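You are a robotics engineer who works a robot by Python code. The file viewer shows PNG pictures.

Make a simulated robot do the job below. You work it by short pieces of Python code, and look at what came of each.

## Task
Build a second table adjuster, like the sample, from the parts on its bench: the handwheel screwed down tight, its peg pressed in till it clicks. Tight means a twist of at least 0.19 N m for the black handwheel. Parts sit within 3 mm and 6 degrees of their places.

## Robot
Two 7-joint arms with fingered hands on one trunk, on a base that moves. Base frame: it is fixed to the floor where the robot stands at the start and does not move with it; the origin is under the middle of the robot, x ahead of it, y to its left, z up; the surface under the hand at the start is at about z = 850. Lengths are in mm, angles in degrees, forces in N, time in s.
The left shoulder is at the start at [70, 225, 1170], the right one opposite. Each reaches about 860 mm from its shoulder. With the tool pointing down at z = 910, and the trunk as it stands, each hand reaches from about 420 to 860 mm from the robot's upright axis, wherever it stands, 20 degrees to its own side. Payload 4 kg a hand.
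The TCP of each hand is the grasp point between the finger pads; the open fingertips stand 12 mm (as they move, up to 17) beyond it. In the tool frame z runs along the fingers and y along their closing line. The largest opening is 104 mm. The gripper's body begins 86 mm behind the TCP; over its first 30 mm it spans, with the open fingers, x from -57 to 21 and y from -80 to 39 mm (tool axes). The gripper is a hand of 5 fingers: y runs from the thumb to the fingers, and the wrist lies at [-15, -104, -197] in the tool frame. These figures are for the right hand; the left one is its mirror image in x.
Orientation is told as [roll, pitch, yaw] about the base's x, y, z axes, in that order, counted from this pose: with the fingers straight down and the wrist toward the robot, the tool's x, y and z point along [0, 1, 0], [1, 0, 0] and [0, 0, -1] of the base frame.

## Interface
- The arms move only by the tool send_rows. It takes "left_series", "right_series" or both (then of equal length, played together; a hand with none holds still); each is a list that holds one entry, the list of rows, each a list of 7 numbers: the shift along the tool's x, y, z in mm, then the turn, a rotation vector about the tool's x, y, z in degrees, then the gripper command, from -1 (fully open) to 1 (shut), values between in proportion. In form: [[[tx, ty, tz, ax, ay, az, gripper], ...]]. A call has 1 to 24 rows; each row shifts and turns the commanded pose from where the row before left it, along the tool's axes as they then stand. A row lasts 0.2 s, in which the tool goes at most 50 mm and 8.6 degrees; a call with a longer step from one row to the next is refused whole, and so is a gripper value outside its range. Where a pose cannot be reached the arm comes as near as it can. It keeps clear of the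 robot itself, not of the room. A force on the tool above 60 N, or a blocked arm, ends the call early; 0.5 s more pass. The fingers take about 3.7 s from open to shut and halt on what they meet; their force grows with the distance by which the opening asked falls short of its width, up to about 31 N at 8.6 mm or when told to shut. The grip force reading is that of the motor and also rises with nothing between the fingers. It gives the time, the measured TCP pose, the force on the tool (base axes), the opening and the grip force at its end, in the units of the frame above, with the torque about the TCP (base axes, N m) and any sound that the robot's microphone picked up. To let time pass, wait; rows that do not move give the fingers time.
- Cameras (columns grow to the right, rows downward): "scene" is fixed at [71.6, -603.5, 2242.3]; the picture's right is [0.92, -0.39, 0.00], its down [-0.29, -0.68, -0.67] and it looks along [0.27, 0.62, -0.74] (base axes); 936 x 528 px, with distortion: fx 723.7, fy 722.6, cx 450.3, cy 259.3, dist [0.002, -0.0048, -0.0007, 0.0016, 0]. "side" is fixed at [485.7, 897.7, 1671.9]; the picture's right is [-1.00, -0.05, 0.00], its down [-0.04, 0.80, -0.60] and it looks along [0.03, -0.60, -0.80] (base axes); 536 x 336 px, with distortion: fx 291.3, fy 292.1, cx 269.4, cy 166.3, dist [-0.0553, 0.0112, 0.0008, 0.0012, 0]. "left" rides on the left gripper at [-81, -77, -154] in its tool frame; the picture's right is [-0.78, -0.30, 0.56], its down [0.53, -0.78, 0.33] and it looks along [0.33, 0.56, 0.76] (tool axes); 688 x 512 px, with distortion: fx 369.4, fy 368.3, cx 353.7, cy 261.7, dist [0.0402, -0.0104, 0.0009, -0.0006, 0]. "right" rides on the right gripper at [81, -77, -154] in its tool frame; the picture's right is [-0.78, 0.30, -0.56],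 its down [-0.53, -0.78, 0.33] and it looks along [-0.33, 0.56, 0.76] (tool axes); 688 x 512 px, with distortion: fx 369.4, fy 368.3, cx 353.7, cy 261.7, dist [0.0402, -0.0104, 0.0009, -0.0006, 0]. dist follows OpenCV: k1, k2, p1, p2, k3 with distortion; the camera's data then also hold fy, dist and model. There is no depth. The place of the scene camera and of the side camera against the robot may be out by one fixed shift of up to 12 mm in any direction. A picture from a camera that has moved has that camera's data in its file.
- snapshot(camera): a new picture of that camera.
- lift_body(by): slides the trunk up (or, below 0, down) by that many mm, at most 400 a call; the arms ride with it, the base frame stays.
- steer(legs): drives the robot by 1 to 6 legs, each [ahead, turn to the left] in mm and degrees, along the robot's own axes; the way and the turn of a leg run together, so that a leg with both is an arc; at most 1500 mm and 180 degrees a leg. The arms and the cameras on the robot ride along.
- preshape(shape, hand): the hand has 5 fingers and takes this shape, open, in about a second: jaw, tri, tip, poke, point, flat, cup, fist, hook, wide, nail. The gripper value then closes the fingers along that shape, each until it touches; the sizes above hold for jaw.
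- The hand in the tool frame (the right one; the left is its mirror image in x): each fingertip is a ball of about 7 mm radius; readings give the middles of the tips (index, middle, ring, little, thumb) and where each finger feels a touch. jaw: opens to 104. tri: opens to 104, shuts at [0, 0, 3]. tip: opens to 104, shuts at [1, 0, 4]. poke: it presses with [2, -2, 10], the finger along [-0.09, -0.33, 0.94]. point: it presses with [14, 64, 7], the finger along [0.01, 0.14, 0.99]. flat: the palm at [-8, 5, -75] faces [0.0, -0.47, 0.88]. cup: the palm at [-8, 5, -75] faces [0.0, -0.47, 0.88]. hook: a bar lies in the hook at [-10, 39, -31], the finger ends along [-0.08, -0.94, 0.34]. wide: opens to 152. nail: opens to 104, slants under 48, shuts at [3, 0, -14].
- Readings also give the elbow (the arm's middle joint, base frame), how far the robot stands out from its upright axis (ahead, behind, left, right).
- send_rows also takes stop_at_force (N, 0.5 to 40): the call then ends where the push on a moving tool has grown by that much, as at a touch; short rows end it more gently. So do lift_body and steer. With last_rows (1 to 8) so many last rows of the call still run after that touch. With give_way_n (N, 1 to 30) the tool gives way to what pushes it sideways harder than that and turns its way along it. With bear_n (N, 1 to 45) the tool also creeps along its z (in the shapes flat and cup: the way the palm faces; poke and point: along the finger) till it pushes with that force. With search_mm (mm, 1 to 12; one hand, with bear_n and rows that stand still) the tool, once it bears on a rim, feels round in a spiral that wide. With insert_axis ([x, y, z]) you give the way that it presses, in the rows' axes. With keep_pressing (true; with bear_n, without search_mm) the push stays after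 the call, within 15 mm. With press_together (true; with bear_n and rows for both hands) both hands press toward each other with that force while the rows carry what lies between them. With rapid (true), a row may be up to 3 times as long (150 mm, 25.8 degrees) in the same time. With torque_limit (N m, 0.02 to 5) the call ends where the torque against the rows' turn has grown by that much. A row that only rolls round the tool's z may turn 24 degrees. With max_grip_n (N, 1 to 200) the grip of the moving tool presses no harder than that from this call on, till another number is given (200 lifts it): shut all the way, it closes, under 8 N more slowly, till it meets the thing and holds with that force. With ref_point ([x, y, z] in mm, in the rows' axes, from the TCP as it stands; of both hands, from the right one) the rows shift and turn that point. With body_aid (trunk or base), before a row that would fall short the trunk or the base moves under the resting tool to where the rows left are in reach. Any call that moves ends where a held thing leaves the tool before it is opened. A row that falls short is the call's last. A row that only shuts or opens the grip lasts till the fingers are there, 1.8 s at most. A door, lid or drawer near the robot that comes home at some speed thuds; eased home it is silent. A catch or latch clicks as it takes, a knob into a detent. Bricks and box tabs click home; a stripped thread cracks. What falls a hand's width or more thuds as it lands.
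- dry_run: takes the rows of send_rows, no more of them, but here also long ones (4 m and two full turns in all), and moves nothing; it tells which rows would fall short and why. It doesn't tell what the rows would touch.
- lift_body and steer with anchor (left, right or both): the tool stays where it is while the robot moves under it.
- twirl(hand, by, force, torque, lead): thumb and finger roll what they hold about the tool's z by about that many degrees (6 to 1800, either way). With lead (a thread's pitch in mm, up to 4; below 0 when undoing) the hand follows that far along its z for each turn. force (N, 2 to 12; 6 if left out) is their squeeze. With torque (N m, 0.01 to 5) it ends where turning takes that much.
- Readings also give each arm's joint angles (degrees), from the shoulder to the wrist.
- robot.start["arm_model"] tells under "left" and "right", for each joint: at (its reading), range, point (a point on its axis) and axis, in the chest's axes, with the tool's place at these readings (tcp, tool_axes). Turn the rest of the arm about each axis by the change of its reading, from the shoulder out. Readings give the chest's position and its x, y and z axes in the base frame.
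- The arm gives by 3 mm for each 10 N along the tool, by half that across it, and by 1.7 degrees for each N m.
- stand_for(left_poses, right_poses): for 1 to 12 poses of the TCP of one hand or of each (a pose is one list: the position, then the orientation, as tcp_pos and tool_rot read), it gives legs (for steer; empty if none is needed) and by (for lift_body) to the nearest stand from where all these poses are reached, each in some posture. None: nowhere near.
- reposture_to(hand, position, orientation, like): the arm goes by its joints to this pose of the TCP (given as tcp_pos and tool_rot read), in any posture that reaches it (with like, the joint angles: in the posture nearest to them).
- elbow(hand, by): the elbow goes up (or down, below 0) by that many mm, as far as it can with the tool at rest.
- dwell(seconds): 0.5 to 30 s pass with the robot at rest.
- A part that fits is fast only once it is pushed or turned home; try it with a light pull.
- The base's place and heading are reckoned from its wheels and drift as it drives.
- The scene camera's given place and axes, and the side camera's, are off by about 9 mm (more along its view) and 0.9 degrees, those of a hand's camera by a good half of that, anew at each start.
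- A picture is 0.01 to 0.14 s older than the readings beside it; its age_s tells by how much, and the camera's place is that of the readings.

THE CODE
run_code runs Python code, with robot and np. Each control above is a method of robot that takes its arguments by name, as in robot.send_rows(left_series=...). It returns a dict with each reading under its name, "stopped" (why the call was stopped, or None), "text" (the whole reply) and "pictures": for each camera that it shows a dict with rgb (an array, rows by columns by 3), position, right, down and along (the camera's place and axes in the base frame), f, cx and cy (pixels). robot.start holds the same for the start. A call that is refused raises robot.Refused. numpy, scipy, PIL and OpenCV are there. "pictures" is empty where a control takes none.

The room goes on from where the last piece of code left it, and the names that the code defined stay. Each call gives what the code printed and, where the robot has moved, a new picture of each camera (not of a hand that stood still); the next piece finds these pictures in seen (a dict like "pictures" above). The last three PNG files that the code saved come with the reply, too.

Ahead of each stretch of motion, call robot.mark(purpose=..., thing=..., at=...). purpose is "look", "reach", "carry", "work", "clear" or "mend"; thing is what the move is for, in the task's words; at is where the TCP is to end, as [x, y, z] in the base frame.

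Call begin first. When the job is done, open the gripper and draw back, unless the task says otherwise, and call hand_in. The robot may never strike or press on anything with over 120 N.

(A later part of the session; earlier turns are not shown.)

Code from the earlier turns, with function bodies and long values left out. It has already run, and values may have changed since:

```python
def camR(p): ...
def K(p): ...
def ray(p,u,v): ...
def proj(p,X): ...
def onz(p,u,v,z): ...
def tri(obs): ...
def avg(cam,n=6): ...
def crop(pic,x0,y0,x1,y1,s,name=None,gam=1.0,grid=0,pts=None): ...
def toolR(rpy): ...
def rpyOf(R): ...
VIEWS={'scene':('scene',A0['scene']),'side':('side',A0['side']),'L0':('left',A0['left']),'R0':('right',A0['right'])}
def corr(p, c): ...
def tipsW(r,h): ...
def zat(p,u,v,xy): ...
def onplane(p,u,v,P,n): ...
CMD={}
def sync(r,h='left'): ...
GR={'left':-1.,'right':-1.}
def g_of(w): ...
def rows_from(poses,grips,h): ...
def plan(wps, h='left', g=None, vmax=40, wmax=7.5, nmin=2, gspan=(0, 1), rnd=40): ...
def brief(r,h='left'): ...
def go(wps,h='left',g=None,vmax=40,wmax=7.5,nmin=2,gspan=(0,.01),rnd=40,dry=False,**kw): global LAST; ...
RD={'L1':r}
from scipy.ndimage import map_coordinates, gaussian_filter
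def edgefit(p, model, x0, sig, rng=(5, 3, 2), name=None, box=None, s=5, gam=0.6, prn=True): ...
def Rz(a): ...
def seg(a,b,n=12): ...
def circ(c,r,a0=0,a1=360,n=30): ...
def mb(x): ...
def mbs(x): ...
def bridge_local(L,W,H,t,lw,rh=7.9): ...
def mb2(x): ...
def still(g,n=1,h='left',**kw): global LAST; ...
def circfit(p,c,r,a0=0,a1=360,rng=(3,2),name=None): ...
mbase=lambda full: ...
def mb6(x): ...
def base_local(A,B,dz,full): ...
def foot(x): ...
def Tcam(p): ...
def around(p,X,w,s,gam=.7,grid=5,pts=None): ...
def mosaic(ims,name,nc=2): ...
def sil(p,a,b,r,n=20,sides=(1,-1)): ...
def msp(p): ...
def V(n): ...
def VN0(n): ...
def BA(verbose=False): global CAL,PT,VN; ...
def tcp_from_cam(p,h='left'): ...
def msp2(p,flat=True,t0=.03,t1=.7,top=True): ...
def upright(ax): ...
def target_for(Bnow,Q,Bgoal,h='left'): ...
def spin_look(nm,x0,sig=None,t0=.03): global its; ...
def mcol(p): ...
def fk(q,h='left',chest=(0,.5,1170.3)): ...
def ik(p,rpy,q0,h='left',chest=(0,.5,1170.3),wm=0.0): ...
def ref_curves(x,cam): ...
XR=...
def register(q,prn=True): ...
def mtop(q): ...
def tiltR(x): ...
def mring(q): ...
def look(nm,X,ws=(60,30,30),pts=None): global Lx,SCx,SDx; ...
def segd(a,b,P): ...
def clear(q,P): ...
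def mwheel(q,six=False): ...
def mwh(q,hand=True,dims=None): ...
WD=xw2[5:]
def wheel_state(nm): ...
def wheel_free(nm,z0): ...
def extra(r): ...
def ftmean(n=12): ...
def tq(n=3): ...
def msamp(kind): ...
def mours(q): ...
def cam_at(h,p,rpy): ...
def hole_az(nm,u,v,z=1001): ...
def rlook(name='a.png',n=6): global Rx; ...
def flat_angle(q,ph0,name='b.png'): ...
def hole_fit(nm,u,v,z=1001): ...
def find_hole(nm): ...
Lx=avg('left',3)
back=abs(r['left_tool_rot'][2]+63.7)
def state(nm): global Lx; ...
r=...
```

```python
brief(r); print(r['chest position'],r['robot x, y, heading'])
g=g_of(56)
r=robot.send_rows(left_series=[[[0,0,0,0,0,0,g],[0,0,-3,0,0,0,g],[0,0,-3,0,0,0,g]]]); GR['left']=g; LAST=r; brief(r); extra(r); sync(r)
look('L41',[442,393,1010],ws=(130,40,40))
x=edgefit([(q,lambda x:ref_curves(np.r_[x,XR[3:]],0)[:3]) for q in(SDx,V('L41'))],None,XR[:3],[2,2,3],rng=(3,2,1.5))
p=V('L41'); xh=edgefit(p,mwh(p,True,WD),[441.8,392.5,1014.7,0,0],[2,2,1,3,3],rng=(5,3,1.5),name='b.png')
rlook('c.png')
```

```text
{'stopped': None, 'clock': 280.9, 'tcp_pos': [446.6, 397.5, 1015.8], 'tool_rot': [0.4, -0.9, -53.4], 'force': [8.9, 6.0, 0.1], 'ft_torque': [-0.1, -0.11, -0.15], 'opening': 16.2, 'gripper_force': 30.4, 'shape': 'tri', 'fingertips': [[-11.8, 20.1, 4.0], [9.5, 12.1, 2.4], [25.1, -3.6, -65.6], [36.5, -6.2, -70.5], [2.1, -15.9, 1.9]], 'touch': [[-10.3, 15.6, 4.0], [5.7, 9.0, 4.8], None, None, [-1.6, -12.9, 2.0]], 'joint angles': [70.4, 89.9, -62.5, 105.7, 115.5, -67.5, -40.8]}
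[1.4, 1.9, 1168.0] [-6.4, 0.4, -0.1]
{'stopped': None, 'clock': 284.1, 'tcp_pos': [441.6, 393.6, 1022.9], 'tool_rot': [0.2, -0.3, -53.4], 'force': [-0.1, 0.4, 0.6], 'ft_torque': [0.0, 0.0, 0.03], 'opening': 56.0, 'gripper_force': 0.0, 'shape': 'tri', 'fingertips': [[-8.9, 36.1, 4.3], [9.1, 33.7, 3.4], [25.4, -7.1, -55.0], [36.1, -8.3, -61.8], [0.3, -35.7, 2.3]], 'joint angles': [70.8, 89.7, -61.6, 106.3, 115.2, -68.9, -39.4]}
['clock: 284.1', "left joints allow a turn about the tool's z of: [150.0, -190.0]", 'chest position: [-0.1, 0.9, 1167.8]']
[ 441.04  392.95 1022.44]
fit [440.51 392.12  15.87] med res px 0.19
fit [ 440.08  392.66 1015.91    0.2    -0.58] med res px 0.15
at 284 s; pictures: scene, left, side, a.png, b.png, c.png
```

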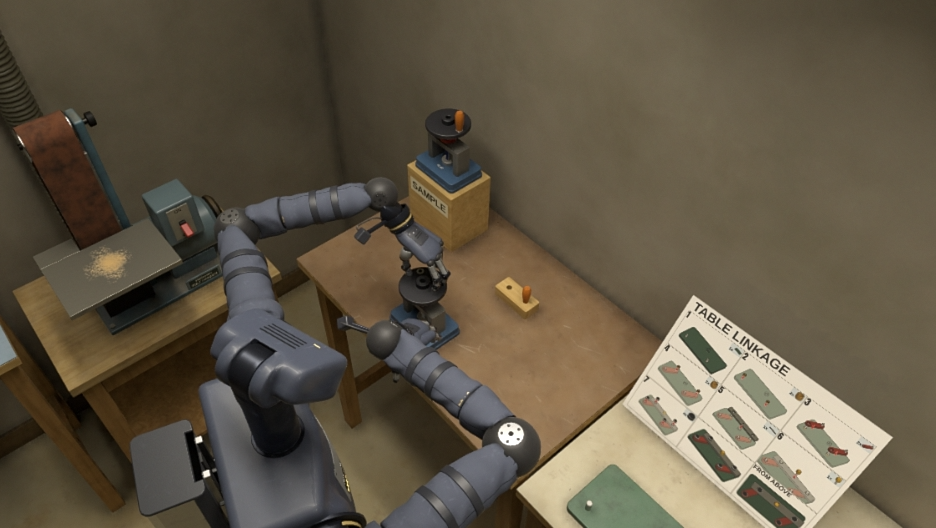

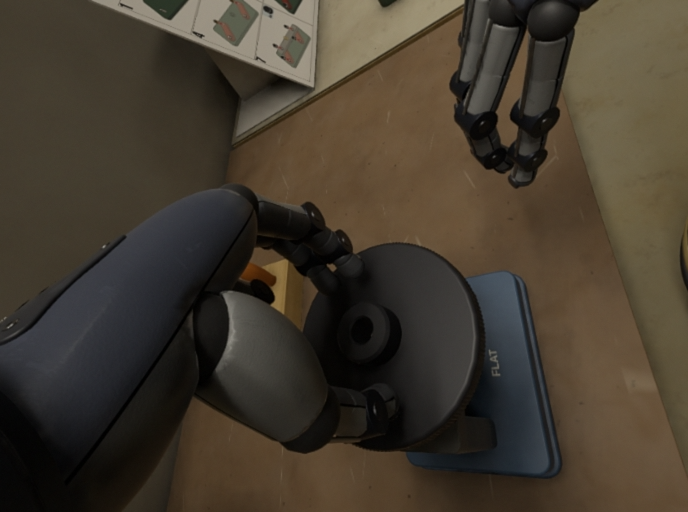

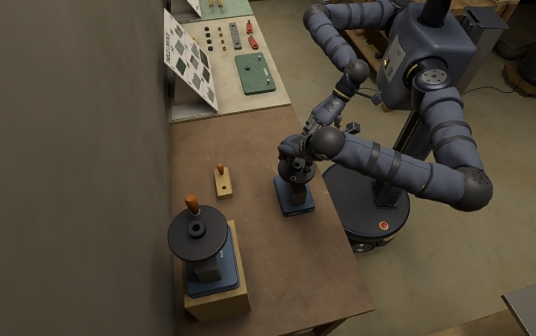

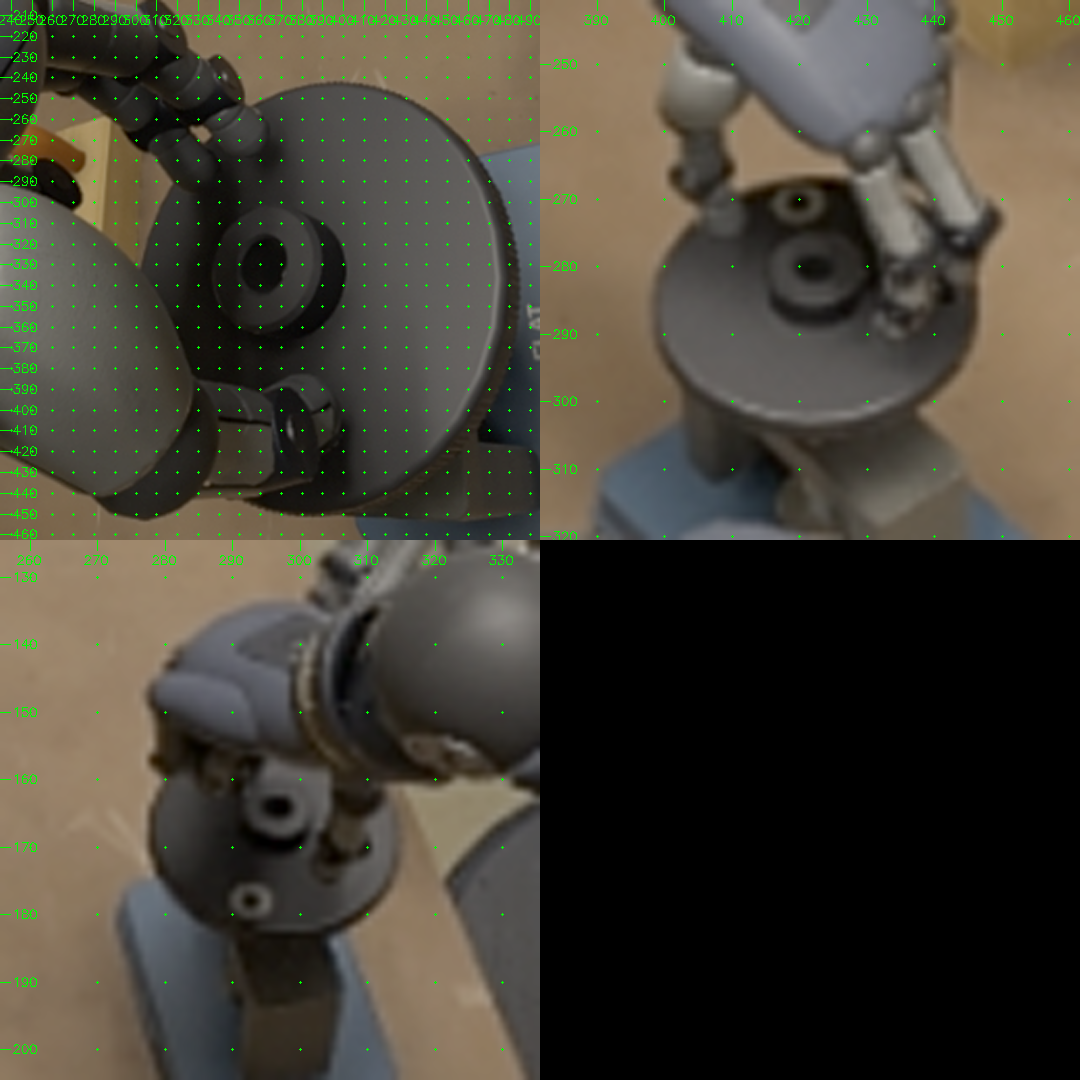

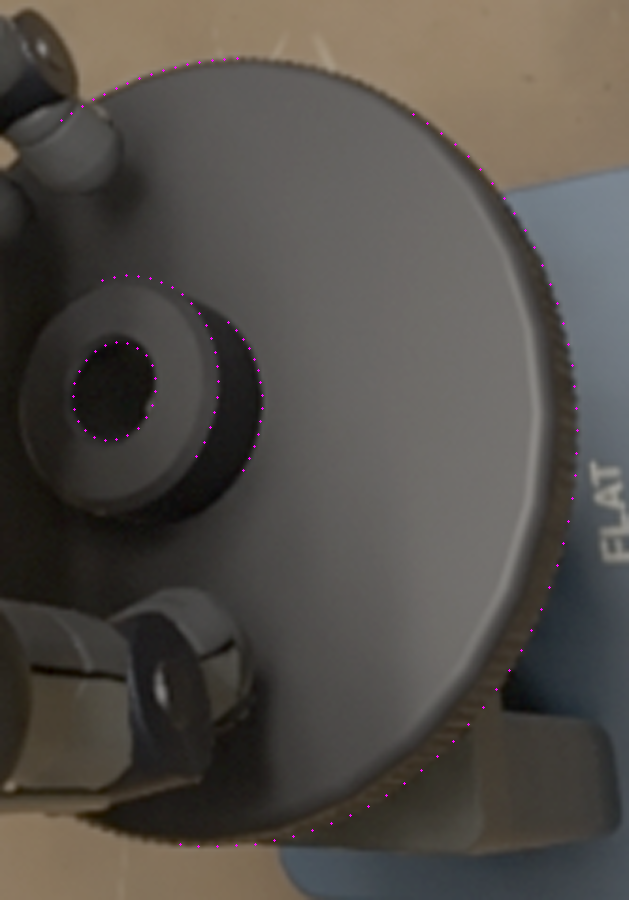

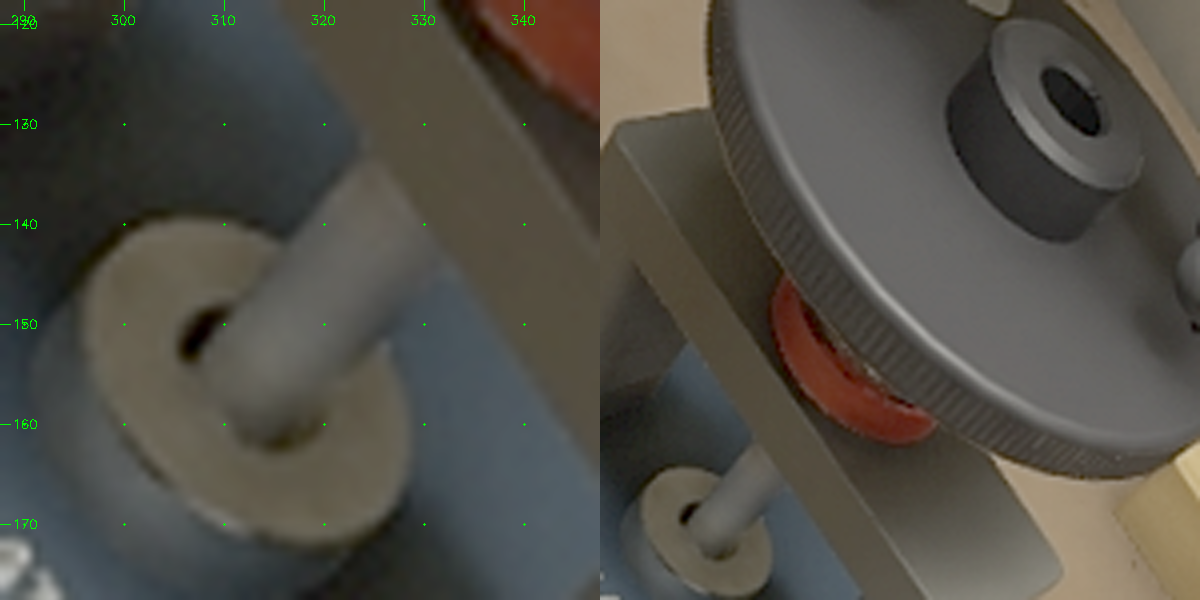

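```python
def go2(WL,WR,gl=None,gr=None,vmax=36,wmax=7.5,rnd=40,dry=False,gspan=(0,.01),**kw):
    global LAST
    n=max(len(plan(WL,'left',gl,vmax,wmax,2,gspan,rnd)[0]),len(plan(WR,'right',gr,vmax,wmax,2,gspan,rnd)[0]))
    pl,gl_=plan(WL,'left',gl,vmax,wmax,n,gspan,rnd); pr_,gr_=plan(WR,'right',gr,vmax,wmax,n,gspan,rnd)
    a=dict(left_series=[rows_from(pl,gl_,'left')],right_series=[rows_from(pr_,gr_,'right')])
    if dry: d=robot.dry_run(**a); print(n,d['text']); return d
    r=robot.send_rows(**a,**kw); LAST=r; GR['left'],GR['right']=gl_[-1],gr_[-1]
    if r['stopped']: sync(r,'left');sync(r,'right')
    else: CMD['left'],CMD['right']=pl[-1],pr_[-1]
    brief(r); return r
robot.mark(purpose='mend',thing="spindle's flat back toward FLAT",at=[441.5,392.6,995])
r=robot.preshape(shape='wide',hand='left'); GR['left']=-1; brief(r)
r=go2([((441.5,392.6,1020),(0,0,-65)),((441.5,392.6,1002),(0,0,-75))],[((335,192,975),(0,0,46))],gl=-.8,vmax=12,wmax=4,rnd=4)
look('L42',[442,393,1000],ws=(150,45,45))
p=V('L42'); xh=edgefit(p,mwh(p,True,WD),[441.3,392.5,1015,0,0],[2,2,1,3,3],rng=(5,3,1.5)); tc,Rt=tcp_from_cam(Lx); print(Rt.T@(xh[:3]-tc))
```

```text
{'stopped': None, 'clock': 285.0, 'tcp_pos': [441.7, 393.6, 1022.5], 'tool_rot': [0.1, -0.3, -53.5], 'force': [-0.8, 0.6, 0.2], 'ft_torque': [0.04, -0.02, -0.01], 'opening': 148.5, 'gripper_force': 0.0, 'shape': 'wide', 'fingertips': [[-5.7, 82.2, -14.2], [10.5, 81.3, -12.3], [30.0, 75.8, -12.7], [47.0, 69.5, -28.4], [-0.7, -81.9, -12.6]], 'joint angles': [70.7, 89.7, -61.7, 106.2, 115.3, -68.9, -39.4]}
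{'stopped': None, 'clock': 287.4, 'tcp_pos': [443.0, 393.2, 1000.6], 'tool_rot': [-0.1, -0.1, -74.7], 'force': [0.7, -0.1, 0.4], 'ft_torque': [0.02, 0.01, 0.04], 'opening': 139.8, 'gripper_force': 0.1, 'shape': 'wide', 'fingertips': [[-6.0, 74.0, -8.1], [11.7, 74.7, -6.6], [27.4, 75.4, -10.5], [43.2, 72.2, -32.5], [-0.2, -76.1, -7.6]], 'joint angles': [68.8, 83.3, -61.6, 97.9, 121.1, -79.3, -61.8]}
[441.35 391.62 999.35]
fit [ 440.07  392.62 1014.11   -0.11   -0.46] med res px 0.15
[ -0.93  -1.26 -14.76]
at 287 s; pictures: scene, right, left, side, a.png
```

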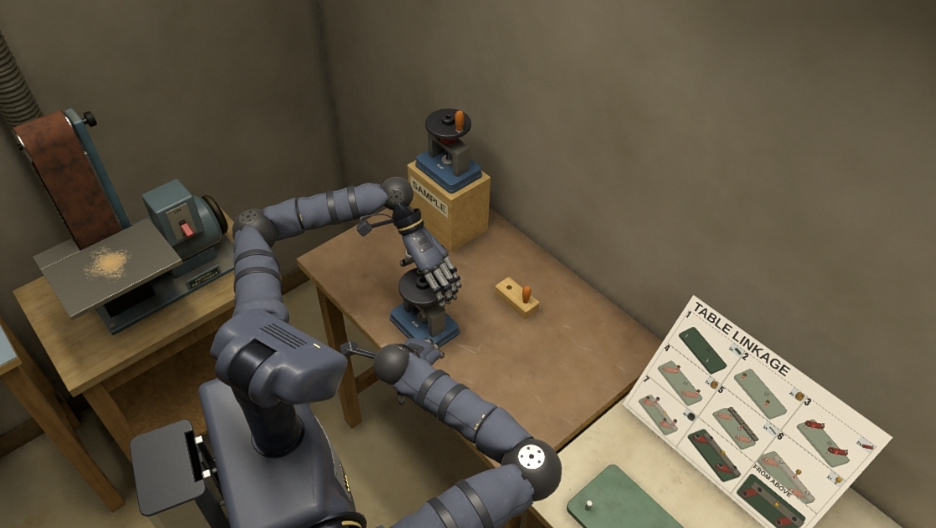

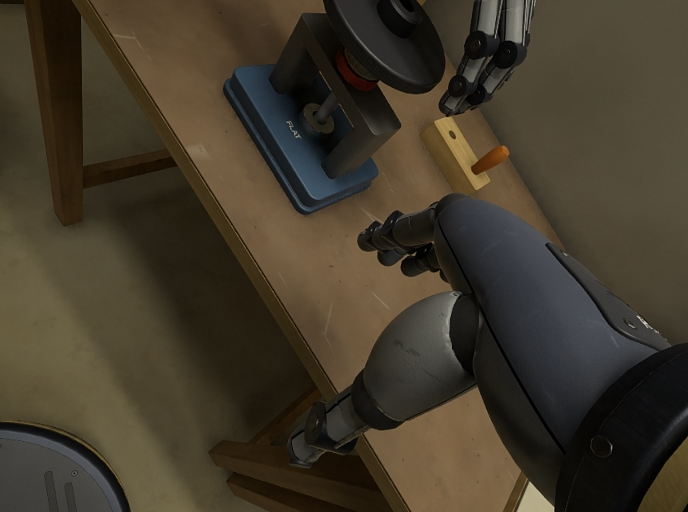

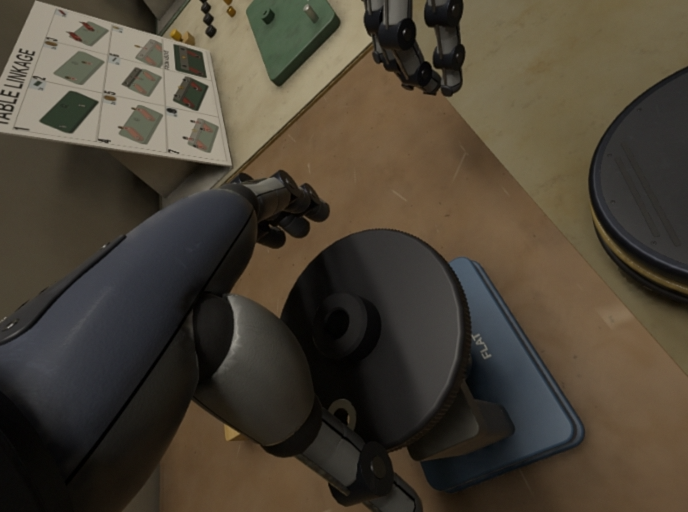

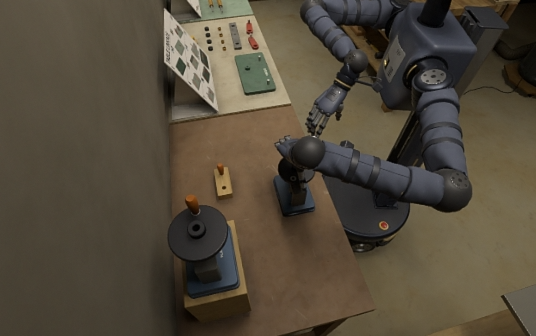

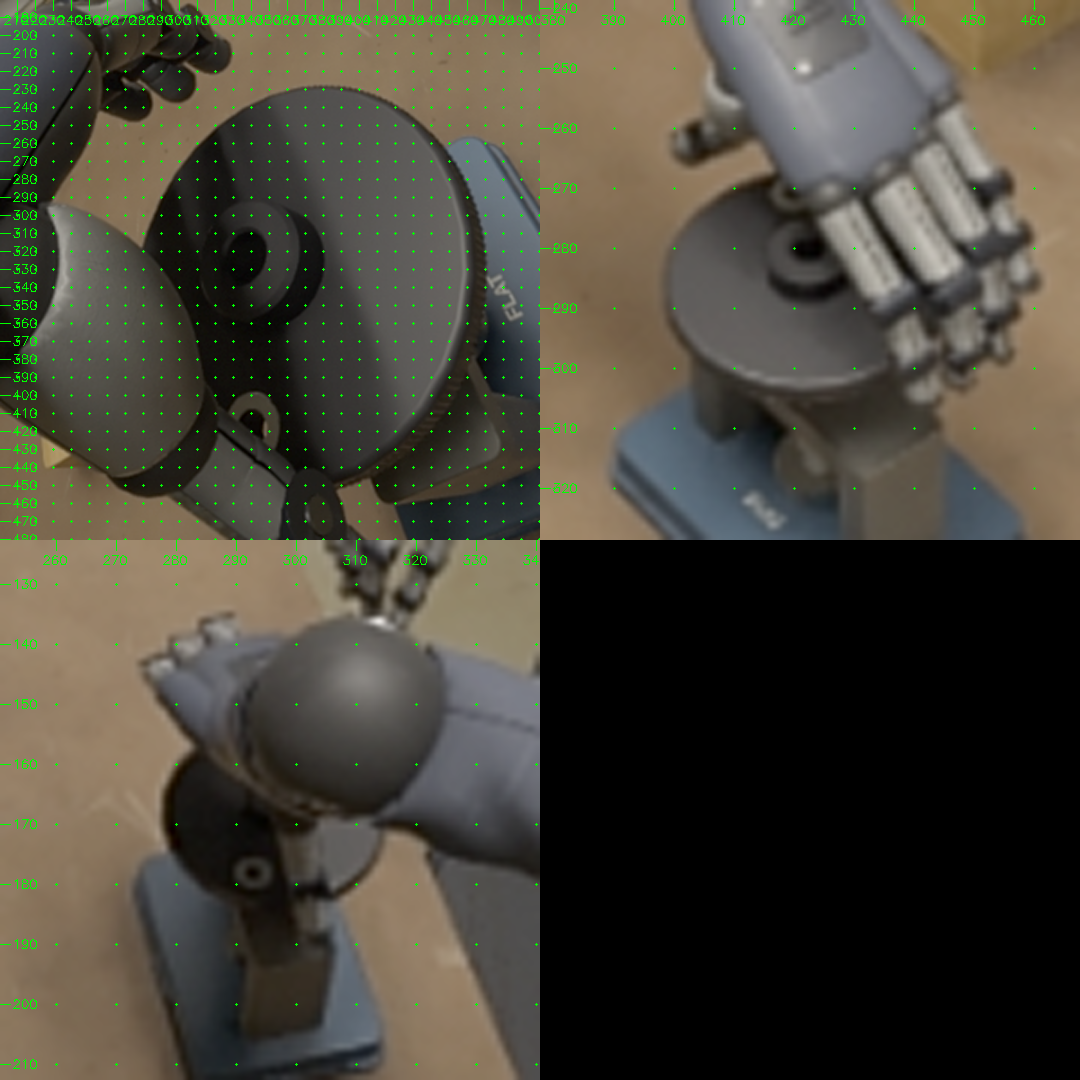

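```python
p,R=CMD['left']
r=go([(p+R@[-.9,-1.2,3.8],(0,0,-75))],g=-.55)
r=still(1,max_grip_n=30)
def rlook(name='a.png',n=6):
    global Rx
    Rx=corr(avg('right',n),CAL['right']); 
    mosaic([around(Rx,[441,392,897],30,10,gam=.5,grid=10),around(Rx,[441,392,965],75,4,gam=.5,grid=0)],name)
rlook(); R_ref=Rx
Lx=avg('left',3); VIEWS['L43']=('left',Lx)
p=V('L43'); xh=edgefit(p,mwh(p,True,WD),[441.3,392.5,1015,0,0],[2,2,1,3,3],rng=(5,3,1.5)); tc,Rt=tcp_from_cam(Lx); WOFF=Rt.T@(xh[:3]-tc); print(WOFF)
hole_fit('L43',*find_hole('L43'))
```

```text
{'stopped': None, 'clock': 288.2, 'tcp_pos': [441.2, 392.8, 996.8], 'tool_rot': [-0.1, -0.1, -74.7], 'force': [0.3, -0.1, -0.4], 'ft_torque': [0.0, 0.0, 0.03], 'opening': 123.7, 'gripper_force': 5.1, 'shape': 'wide', 'fingertips': [[-6.4, 65.3, -0.5], [10.8, 65.8, 0.3], [26.9, 66.2, -4.4], [43.7, 63.4, -24.4], [0.1, -70.4, -3.4]], 'joint angles': [68.3, 83.7, -61.8, 98.1, 121.2, -78.7, -62.3]}
{'stopped': None, 'clock': 289.7, 'tcp_pos': [441.7, 392.5, 999.9], 'tool_rot': [-0.3, -0.3, -75.1], 'force': [0.2, -2.3, 4.1], 'mean force': [0.06, -0.67, 2.35], 'ft_torque': [-0.12, -0.01, 0.04], 'opening': 104.1, 'gripper_force': 30.2, 'shape': 'wide', 'fingertips': [[-5.6, 62.0, 1.7], [11.1, 58.6, 3.8], [28.0, 52.3, -0.1], [42.9, 53.9, -16.2], [1.2, -61.8, 0.8]], 'touch': [[-6.2, 53.9, -2.7], [9.9, 53.3, 3.5], [24.6, 48.2, 0.5], None, [-0.8, -55.1, -4.1]], 'joint angles': [68.6, 83.2, -61.6, 97.4, 121.4, -79.7, -62.3]}
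fit [ 440.35  392.74 1014.73   -0.1    -0.66] med res px 0.13
[  0.    -0.87 -16.  ]
hole az 99.8 41.1 [433.36 433.2    8.93] [ 440.35  392.73 1014.72   -0.1    -0.64]
at 290 s; pictures: scene, left, side, a.png
```

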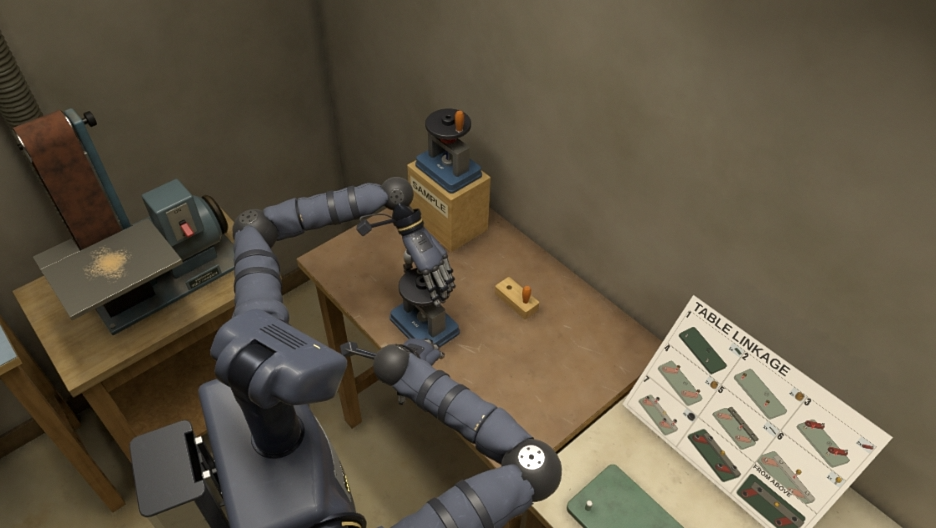

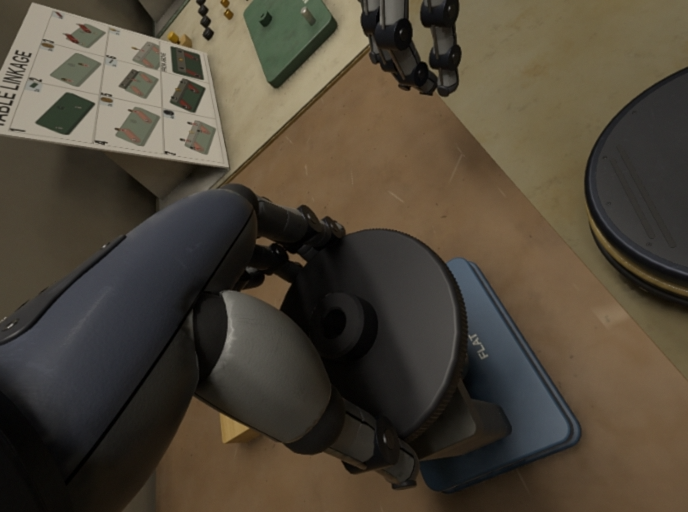

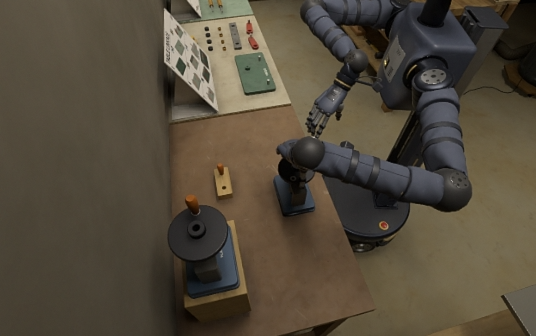

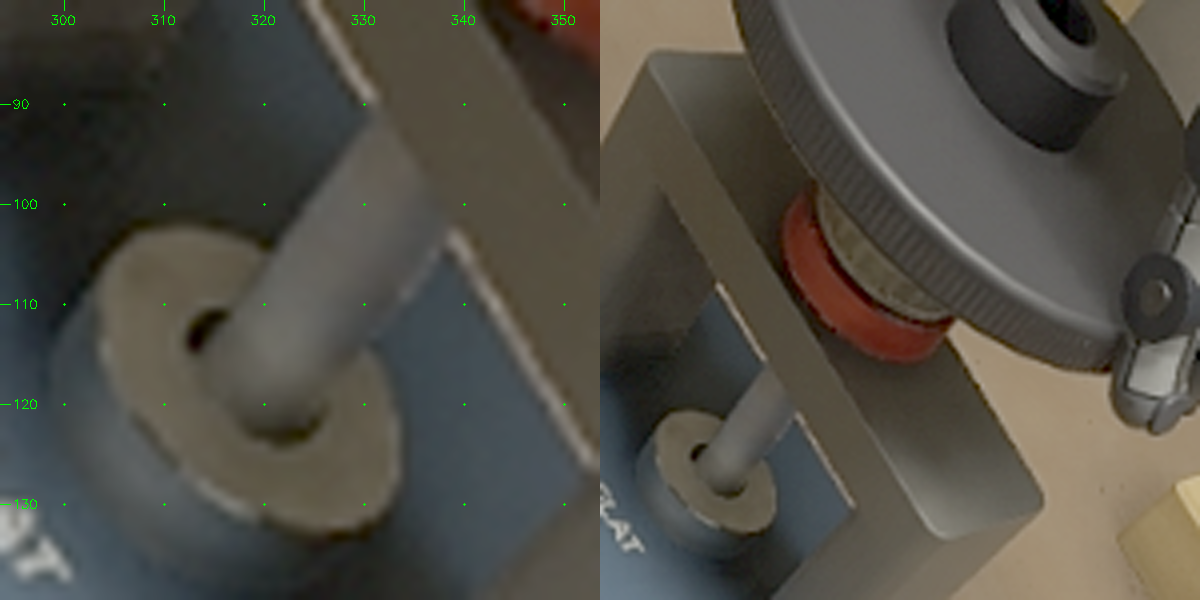

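```python
def line(r): print(r['clock'],r['left_tcp_pos'],r['left_tool_rot'],'T',r['left_ft_torque'],'F',r['left_force'],r['left_opening'],r['stopped'],[ (k,r[k]) for k in r if 'sound' in k or 'hear' in k])
for i in range(4):
    r=robot.send_rows(left_series=[[[0,0,-1.0,0,0,0,1]]*3]); LAST=r; line(r)
    if r['stopped'] or r['left_force'][2]<-18: break
print(r['left_fingertips'],r.get('left_touch'))
def wz(nm):
    global Lx,SDx
    Lx=avg('left',2); VIEWS[nm]=('left',Lx); p=V(nm); tc,Rt=tcp_from_cam(Lx)
    best=edgefit(p,mwh(p,True,WD),[441,392.5,(tc+Rt@WOFF)[2],0,0],[2,2,3,3,3],rng=(5,3,1.5),prn=False)
    SDx=corr(avg('side',2),CAL['side']); SCq=corr(avg('scene',2),CAL['scene']); out=[]
    for q in(SDx,SCq):
        im=q['rgb'].astype(float).mean(2); sc=[]
        for a in range(360):
            c=np.array([441+40.8*np.cos(np.radians(a)),392.4+40.8*np.sin(np.radians(a)),best[2]-13.5])
            f=lambda rr:map_coordinates(im,proj(q,circ(c,rr,n=13))[:,::-1].T,order=1)
            sc.append(np.mean(np.sort(np.minimum(np.log(f(6.5)+3)-np.log(f(12)+3),np.log(f(6.5)+3)-np.log(f(.5)+3)))[2:]))
        out.append((int(np.argmax(sc)),round(max(sc),2)))
    print('wheel',best.round(1),'in tool',(Rt.T@(best[:3]-tc)).round(1),'hole az',out); return best
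wz('L44'); rlook()
```

```text
290.4 [441.9, 392.2, 1000.2] [-0.4, -0.2, -75.2] T [-0.15, 0.01, 0.02] F [0.3, -1.1, -0.5] 104.1 None []
291.2 [440.9, 392.6, 1001.0] [-0.5, 0.0, -75.3] T [-0.04, 0.08, 0.01] F [1.9, -2.7, -3.3] 103.8 None []
292.0 [439.9, 392.0, 1001.7] [-0.5, 0.3, -75.3] T [0.06, 0.11, -0.04] F [2.7, -3.8, -5.6] 103.2 None []
292.7 [440.5, 391.6, 1005.5] [-0.7, 0.3, -75.3] T [0.13, 0.13, -0.04] F [1.7, -3.5, -6.6] 102.7 None []
[[-5.8, 58.6, 2.2], [11.2, 57.5, 3.9], [27.5, 52.0, 1.3], [42.9, 53.9, -16.2], [-1.1, -60.1, 0.4]] [[-6.3, 53.2, 0.3], [10.6, 52.9, 4.0], [25.0, 47.9, 1.1], None, [-0.4, -56.1, 2.0]]
wheel [ 440.1  393.9 1016.7   -0.9    3.1] in tool [  0.7  -3.3 -13. ] hole az [(78, np.float64(0.97)), (273, np.float64(0.17))]
at 293 s; pictures: scene, left, side, a.png
```

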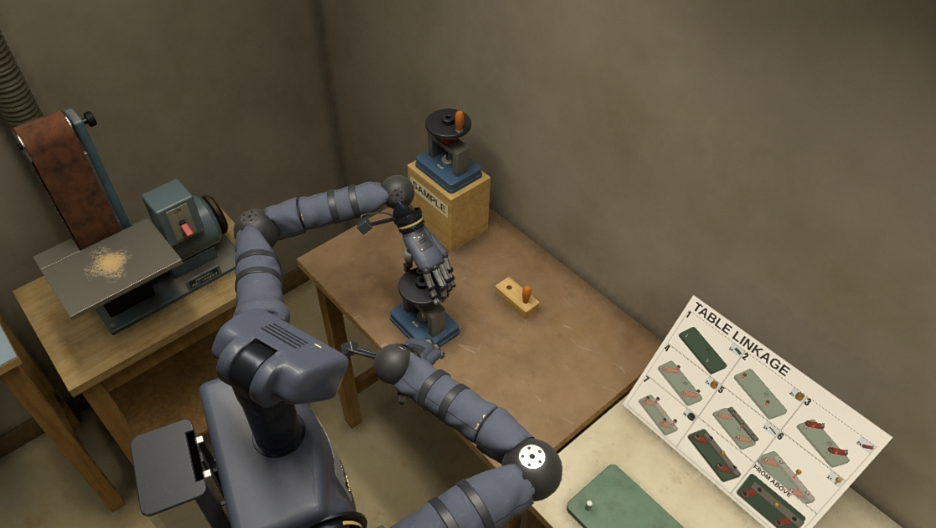

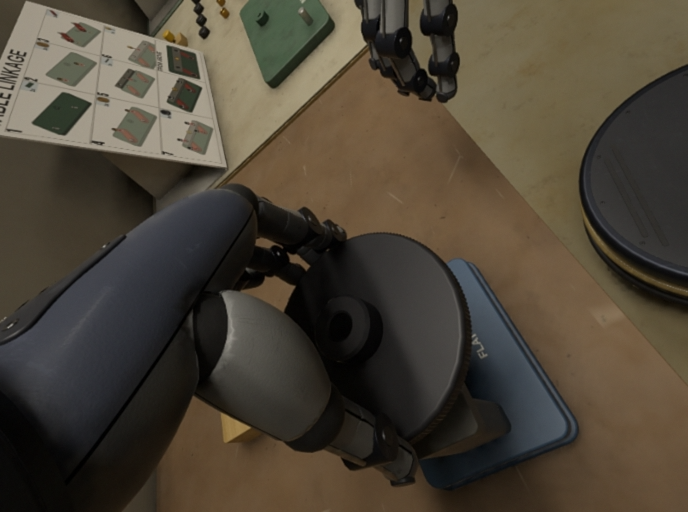

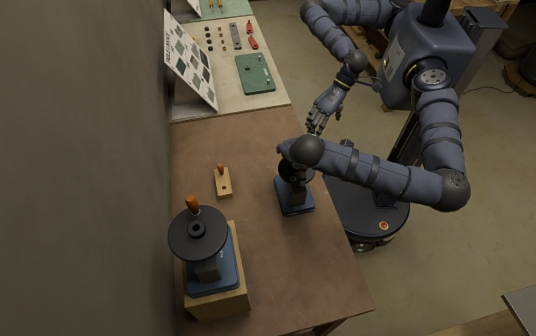

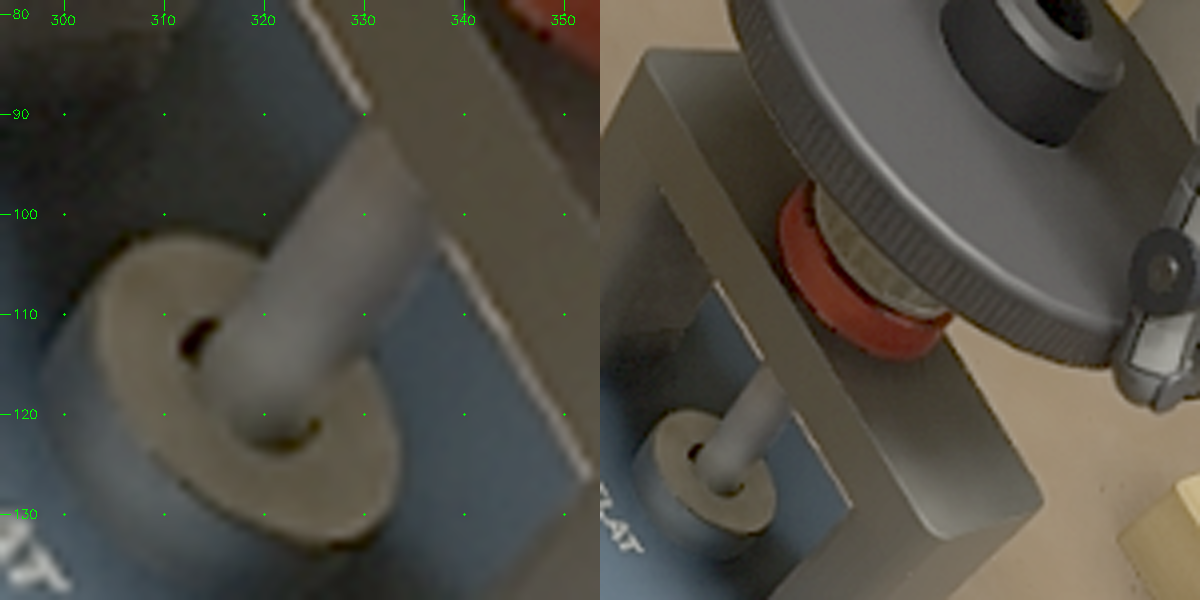

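```python
for i in range(4):
    r=robot.send_rows(left_series=[[[0,0,-.12,0,0,-.5,1]]*8]); LAST=r; line(r)
    if r['stopped'] or r['left_ft_torque'][2]<-.17: break
print(r['left_fingertips'],r.get('left_touch'))
wz('L45'); rlook()
```

```text
294.8 [441.7, 394.6, 1015.5] [-0.1, -0.4, -71.1] T [-0.11, 0.02, -0.01] F [0.6, 3.9, 10.7] 25.0 None []
296.9 [441.7, 394.5, 1015.4] [-0.3, -0.2, -67.4] T [-0.07, 0.07, -0.18] F [-0.1, 5.1, 9.2] 23.8 None []
[[-7.4, 20.9, 3.7], [11.2, 18.2, 4.3], [26.8, 13.3, -0.7], [42.7, 17.2, -13.9], [3.1, -17.4, 1.8]] [[-7.4, 19.3, 5.5], [7.8, 14.7, 3.3], None, None, [0.8, -12.6, 2.3]]
wheel [ 437.   392.9 1034.9    2.3   -8.1] in tool [ -3.2   1.3 -19.8] hole az [(285, np.float64(0.12)), (315, np.float64(0.21))]
at 297 s; pictures: scene, left, side, a.png
```

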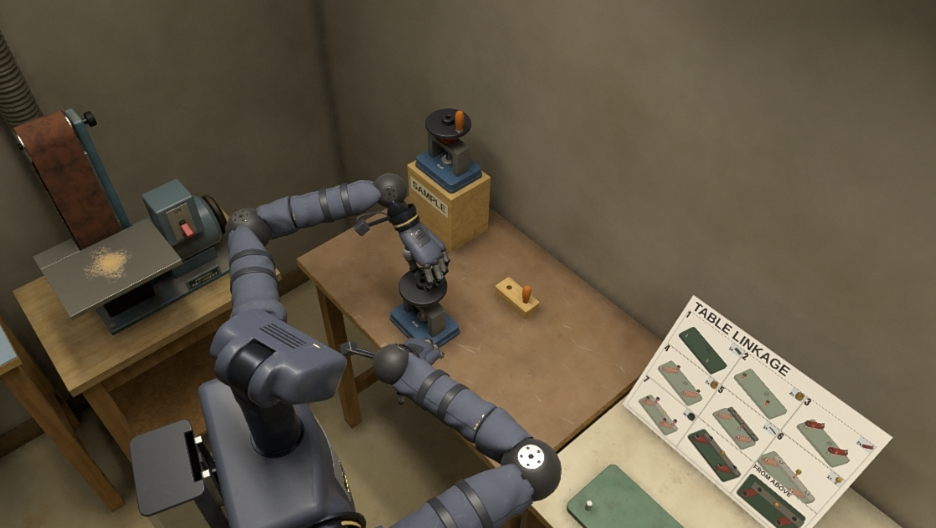

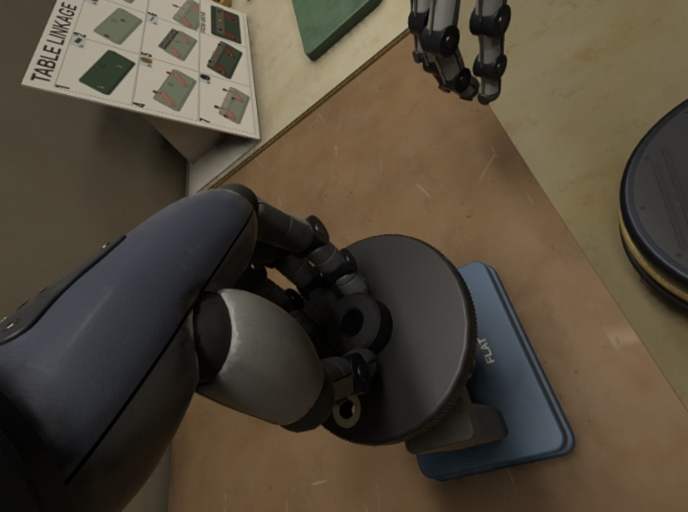

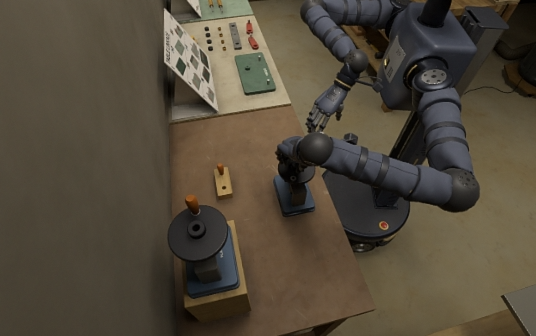

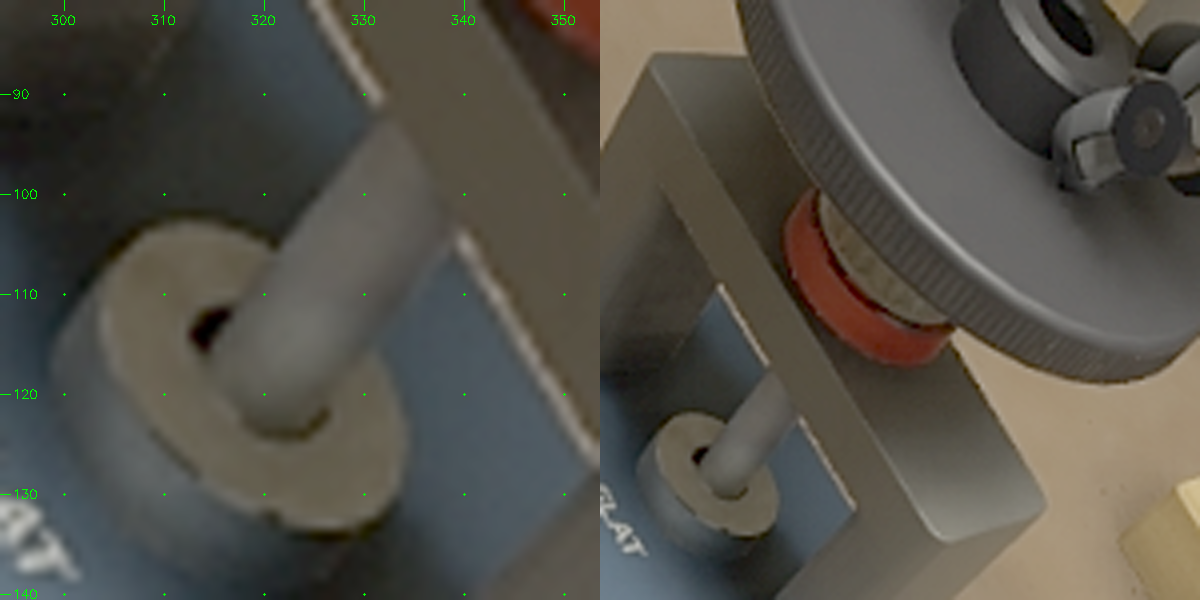

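```python
WOFF=np.array([0,1.,0.5])
r=robot.send_rows(left_series=[[[0,.4,-1.0,0,0,.3,1]]*4]); line(r)
for i in range(5):
    r=robot.send_rows(left_series=[[[0,0,-.6,0,0,0,1]]*5]); LAST=r; line(r)
    if r['stopped'] or r['left_force'][2]<-17 or r['left_opening']<15: break
print(r['left_fingertips'],r.get('left_touch'))
wz('L46'); rlook()
```

```text
298.0 [442.6, 394.0, 1015.5] [-0.4, -0.2, -68.6] T [-0.03, 0.05, -0.2] F [-0.8, 6.8, 2.9] 22.6 None []
299.2 [442.5, 394.3, 1015.7] [-0.4, 0.0, -68.3] T [-0.02, 0.03, -0.18] F [0.7, 5.1, -1.8] 22.5 None []
300.4 [442.3, 394.5, 1016.1] [-0.4, 0.3, -68.3] T [-0.01, 0.02, -0.12] F [2.3, 5.0, -7.4] 22.3 None []
301.5 [443.2, 395.5, 1017.2] [-0.5, 0.3, -68.2] T [0.0, -0.02, -0.09] F [2.7, 3.6, -11.9] 22.0 None []
302.9 [441.6, 395.9, 1018.6] [-0.5, 0.2, -67.9] T [0.0, -0.01, 0.0] F [2.4, 5.1, -13.4] 21.3 None []
305.4 [441.2, 390.8, 1030.1] [-0.3, -0.1, -68.1] T [0.03, 0.03, -0.01] F [0.0, 1.3, -1.0] 0.1 stopped in row 5 (left hand): the held thing left the tool; the commanded pose is now the measured one []
[[-5.6, 6.1, 3.3], [10.6, 4.7, 2.7], [28.5, 3.6, 0.4], [42.3, 6.1, -11.8], [-0.8, -3.6, 3.2]] None
wheel [ 442.2  392.1 1025.8   -2.8    9.1] in tool [ 1.4 -0.5  3.6] hole az [(232, np.float64(0.13)), (99, np.float64(0.11))]
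at 305 s; pictures: scene, left, side, a.png
```

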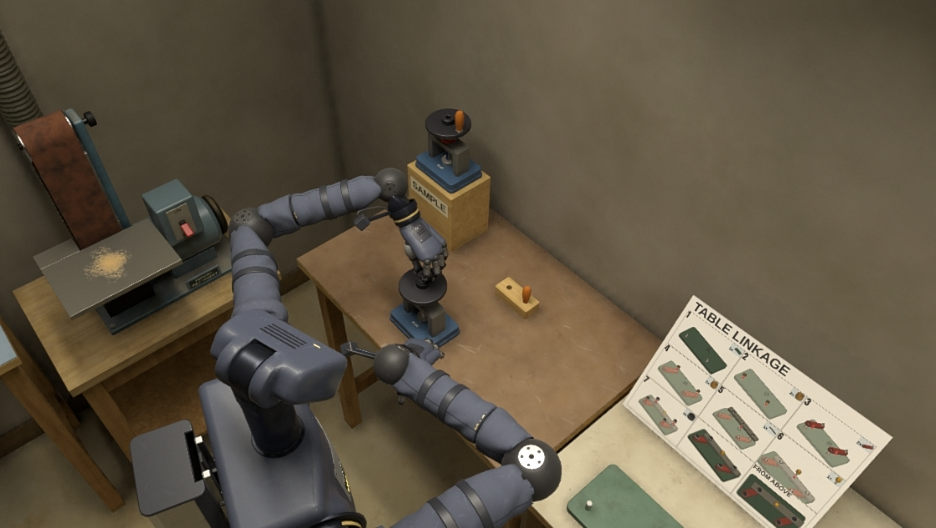

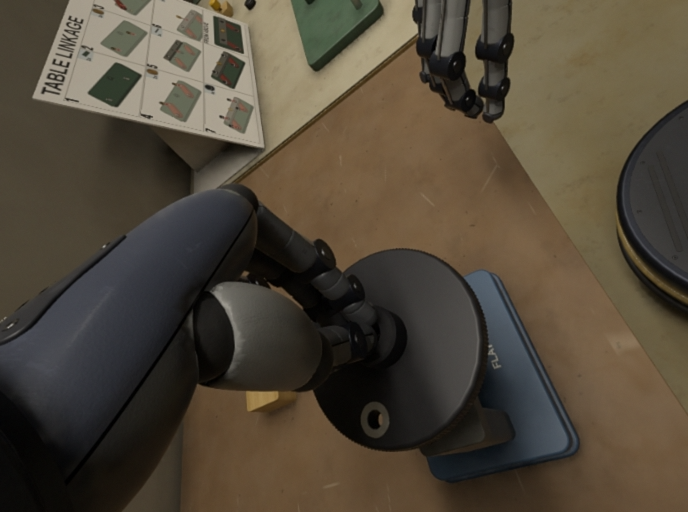

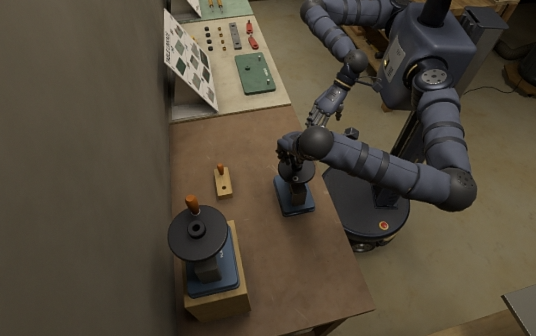

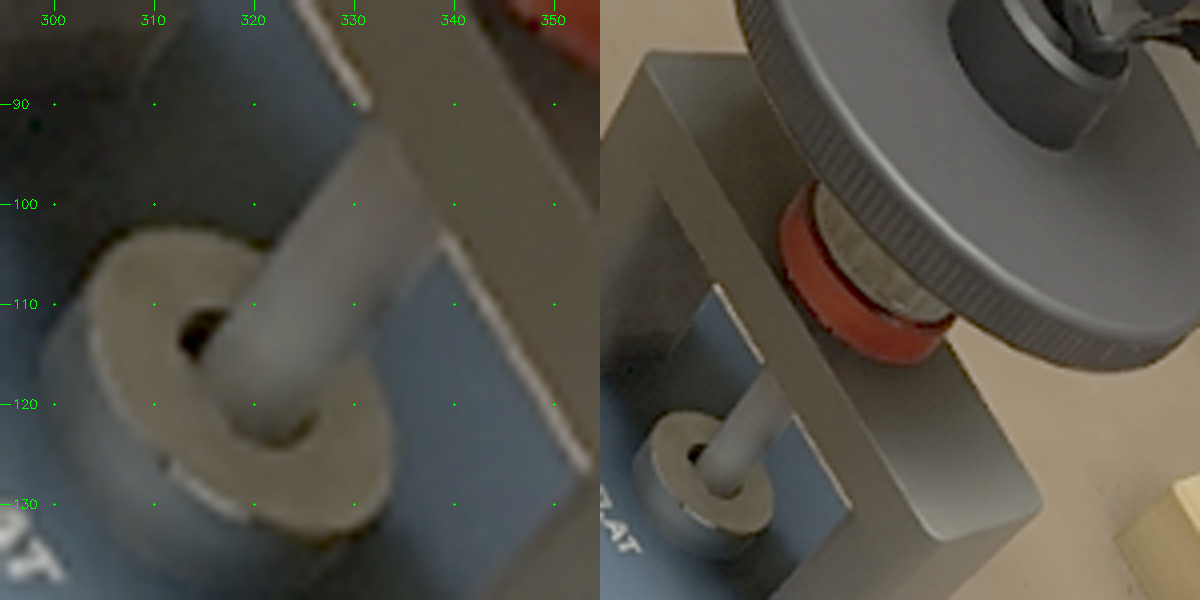

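```python
sync(r)
def prof(q):
    c=edgefit(q,lambda x:[circ((x[0],x[1],886.5),16.9,100,330,40)],[*onz(q,318.3,117.7,886.5)[:2]],[3,3],rng=(2.5,1.5),prn=False)
    az=np.degrees(np.arctan2(*(q['position'][:2]-c)[::-1]))%360
    s=np.array([-np.sin(np.radians(az)),np.cos(np.radians(az)),0]); ts=np.arange(-9,9.01,.1)
    im=q['rgb'].astype(float); P=0; zs=np.arange(903,920,1.)
    for z in zs:
        u=proj(q,np.r_[c,z]+ts[:,None]*s); P=P+np.stack([map_coordinates(im[...,k],[u[:,1],u[:,0]],order=3) for k in range(3)],1)/len(zs)
    return ts,P,az,c
rlook(n=10)
for q in(R_ref,Rx):
    ts,P,az,c=prof(q); print(round(az,1),c); print(ts[15:60:3]); print(P[15:60:3,0].round(0)); print(ts[135:175:3]); print((P[135:175:3,0]-P[135:175:3,2]).round(1))
def wheelfit(nm,z0=1015):
    p=V(nm); x=edgefit(p,mwh(p,True,WD),[441,392.5,z0,0,0],[2,2,1.5,2,2],rng=(5,3,1.5),prn=False); tc,Rt=tcp_from_cam(VIEWS[nm][1])
    z=x[2]-13.7; c=onz(p,*find_hole(nm),z); h=edgefit(p,lambda y:[circ((y[0],y[1],z),y[2],n=40)],[c[0],c[1],8.6],[3,3,.3],rng=(4,2),prn=False); d=h[:2]-x[:2]
    print('wheel',x.round(1),'in tool',(Rt.T@(x[:3]-tc)).round(1),'hole az',np.degrees(np.arctan2(d[1],d[0])).round(1),np.hypot(*d).round(1)); return x,np.r_[h[:2],z],Rt.T@(x[:3]-tc)
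wheelfit('L45');wheelfit('L46')
```

```text
222.5 [440.92 391.05]
[-7.5 -7.2 -6.9 -6.6 -6.3 -6.  -5.7 -5.4 -5.1 -4.8 -4.5 -4.2 -3.9 -3.6 -3.3]
[12. 13. 12. 12. 11. 13. 17. 23. 29. 33. 35. 35. 36. 36. 36.]
[4.5 4.8 5.1 5.4 5.7 6.  6.3 6.6 6.9 7.2 7.5 7.8 8.1 8.4]
[4.  4.  4.1 4.2 4.2 4.  3.6 2.9 2.5 2.1 1.8 1.3 0.8 0.6]
222.6 [439.34 391.1 ]
[-7.5 -7.2 -6.9 -6.6 -6.3 -6.  -5.7 -5.4 -5.1 -4.8 -4.5 -4.2 -3.9 -3.6 -3.3]
[13. 13. 13. 13. 13. 13. 13. 14. 19. 25. 31. 36. 38. 38. 38.]
[4.5 4.8 5.1 5.4 5.7 6.  6.3 6.6 6.9 7.2 7.5 7.8 8.1 8.4]
[ 6.9  6.8  6.5  6.1  5.7  5.2  4.6  3.7  2.7  1.7  0.7 -0.1 -0.8 -1.2]
wheel [ 439.7  392.5 1015.7    0.2   -0.5] in tool [-0.9  2.7 -0.6] hole az 74.5 41.1
wheel [ 440.9  391.5 1014.8   -0.2   -0.3] in tool [ 0.  -0.4 14.7] hole az 83.2 41.0
at 305 s; pictures: a.png
```

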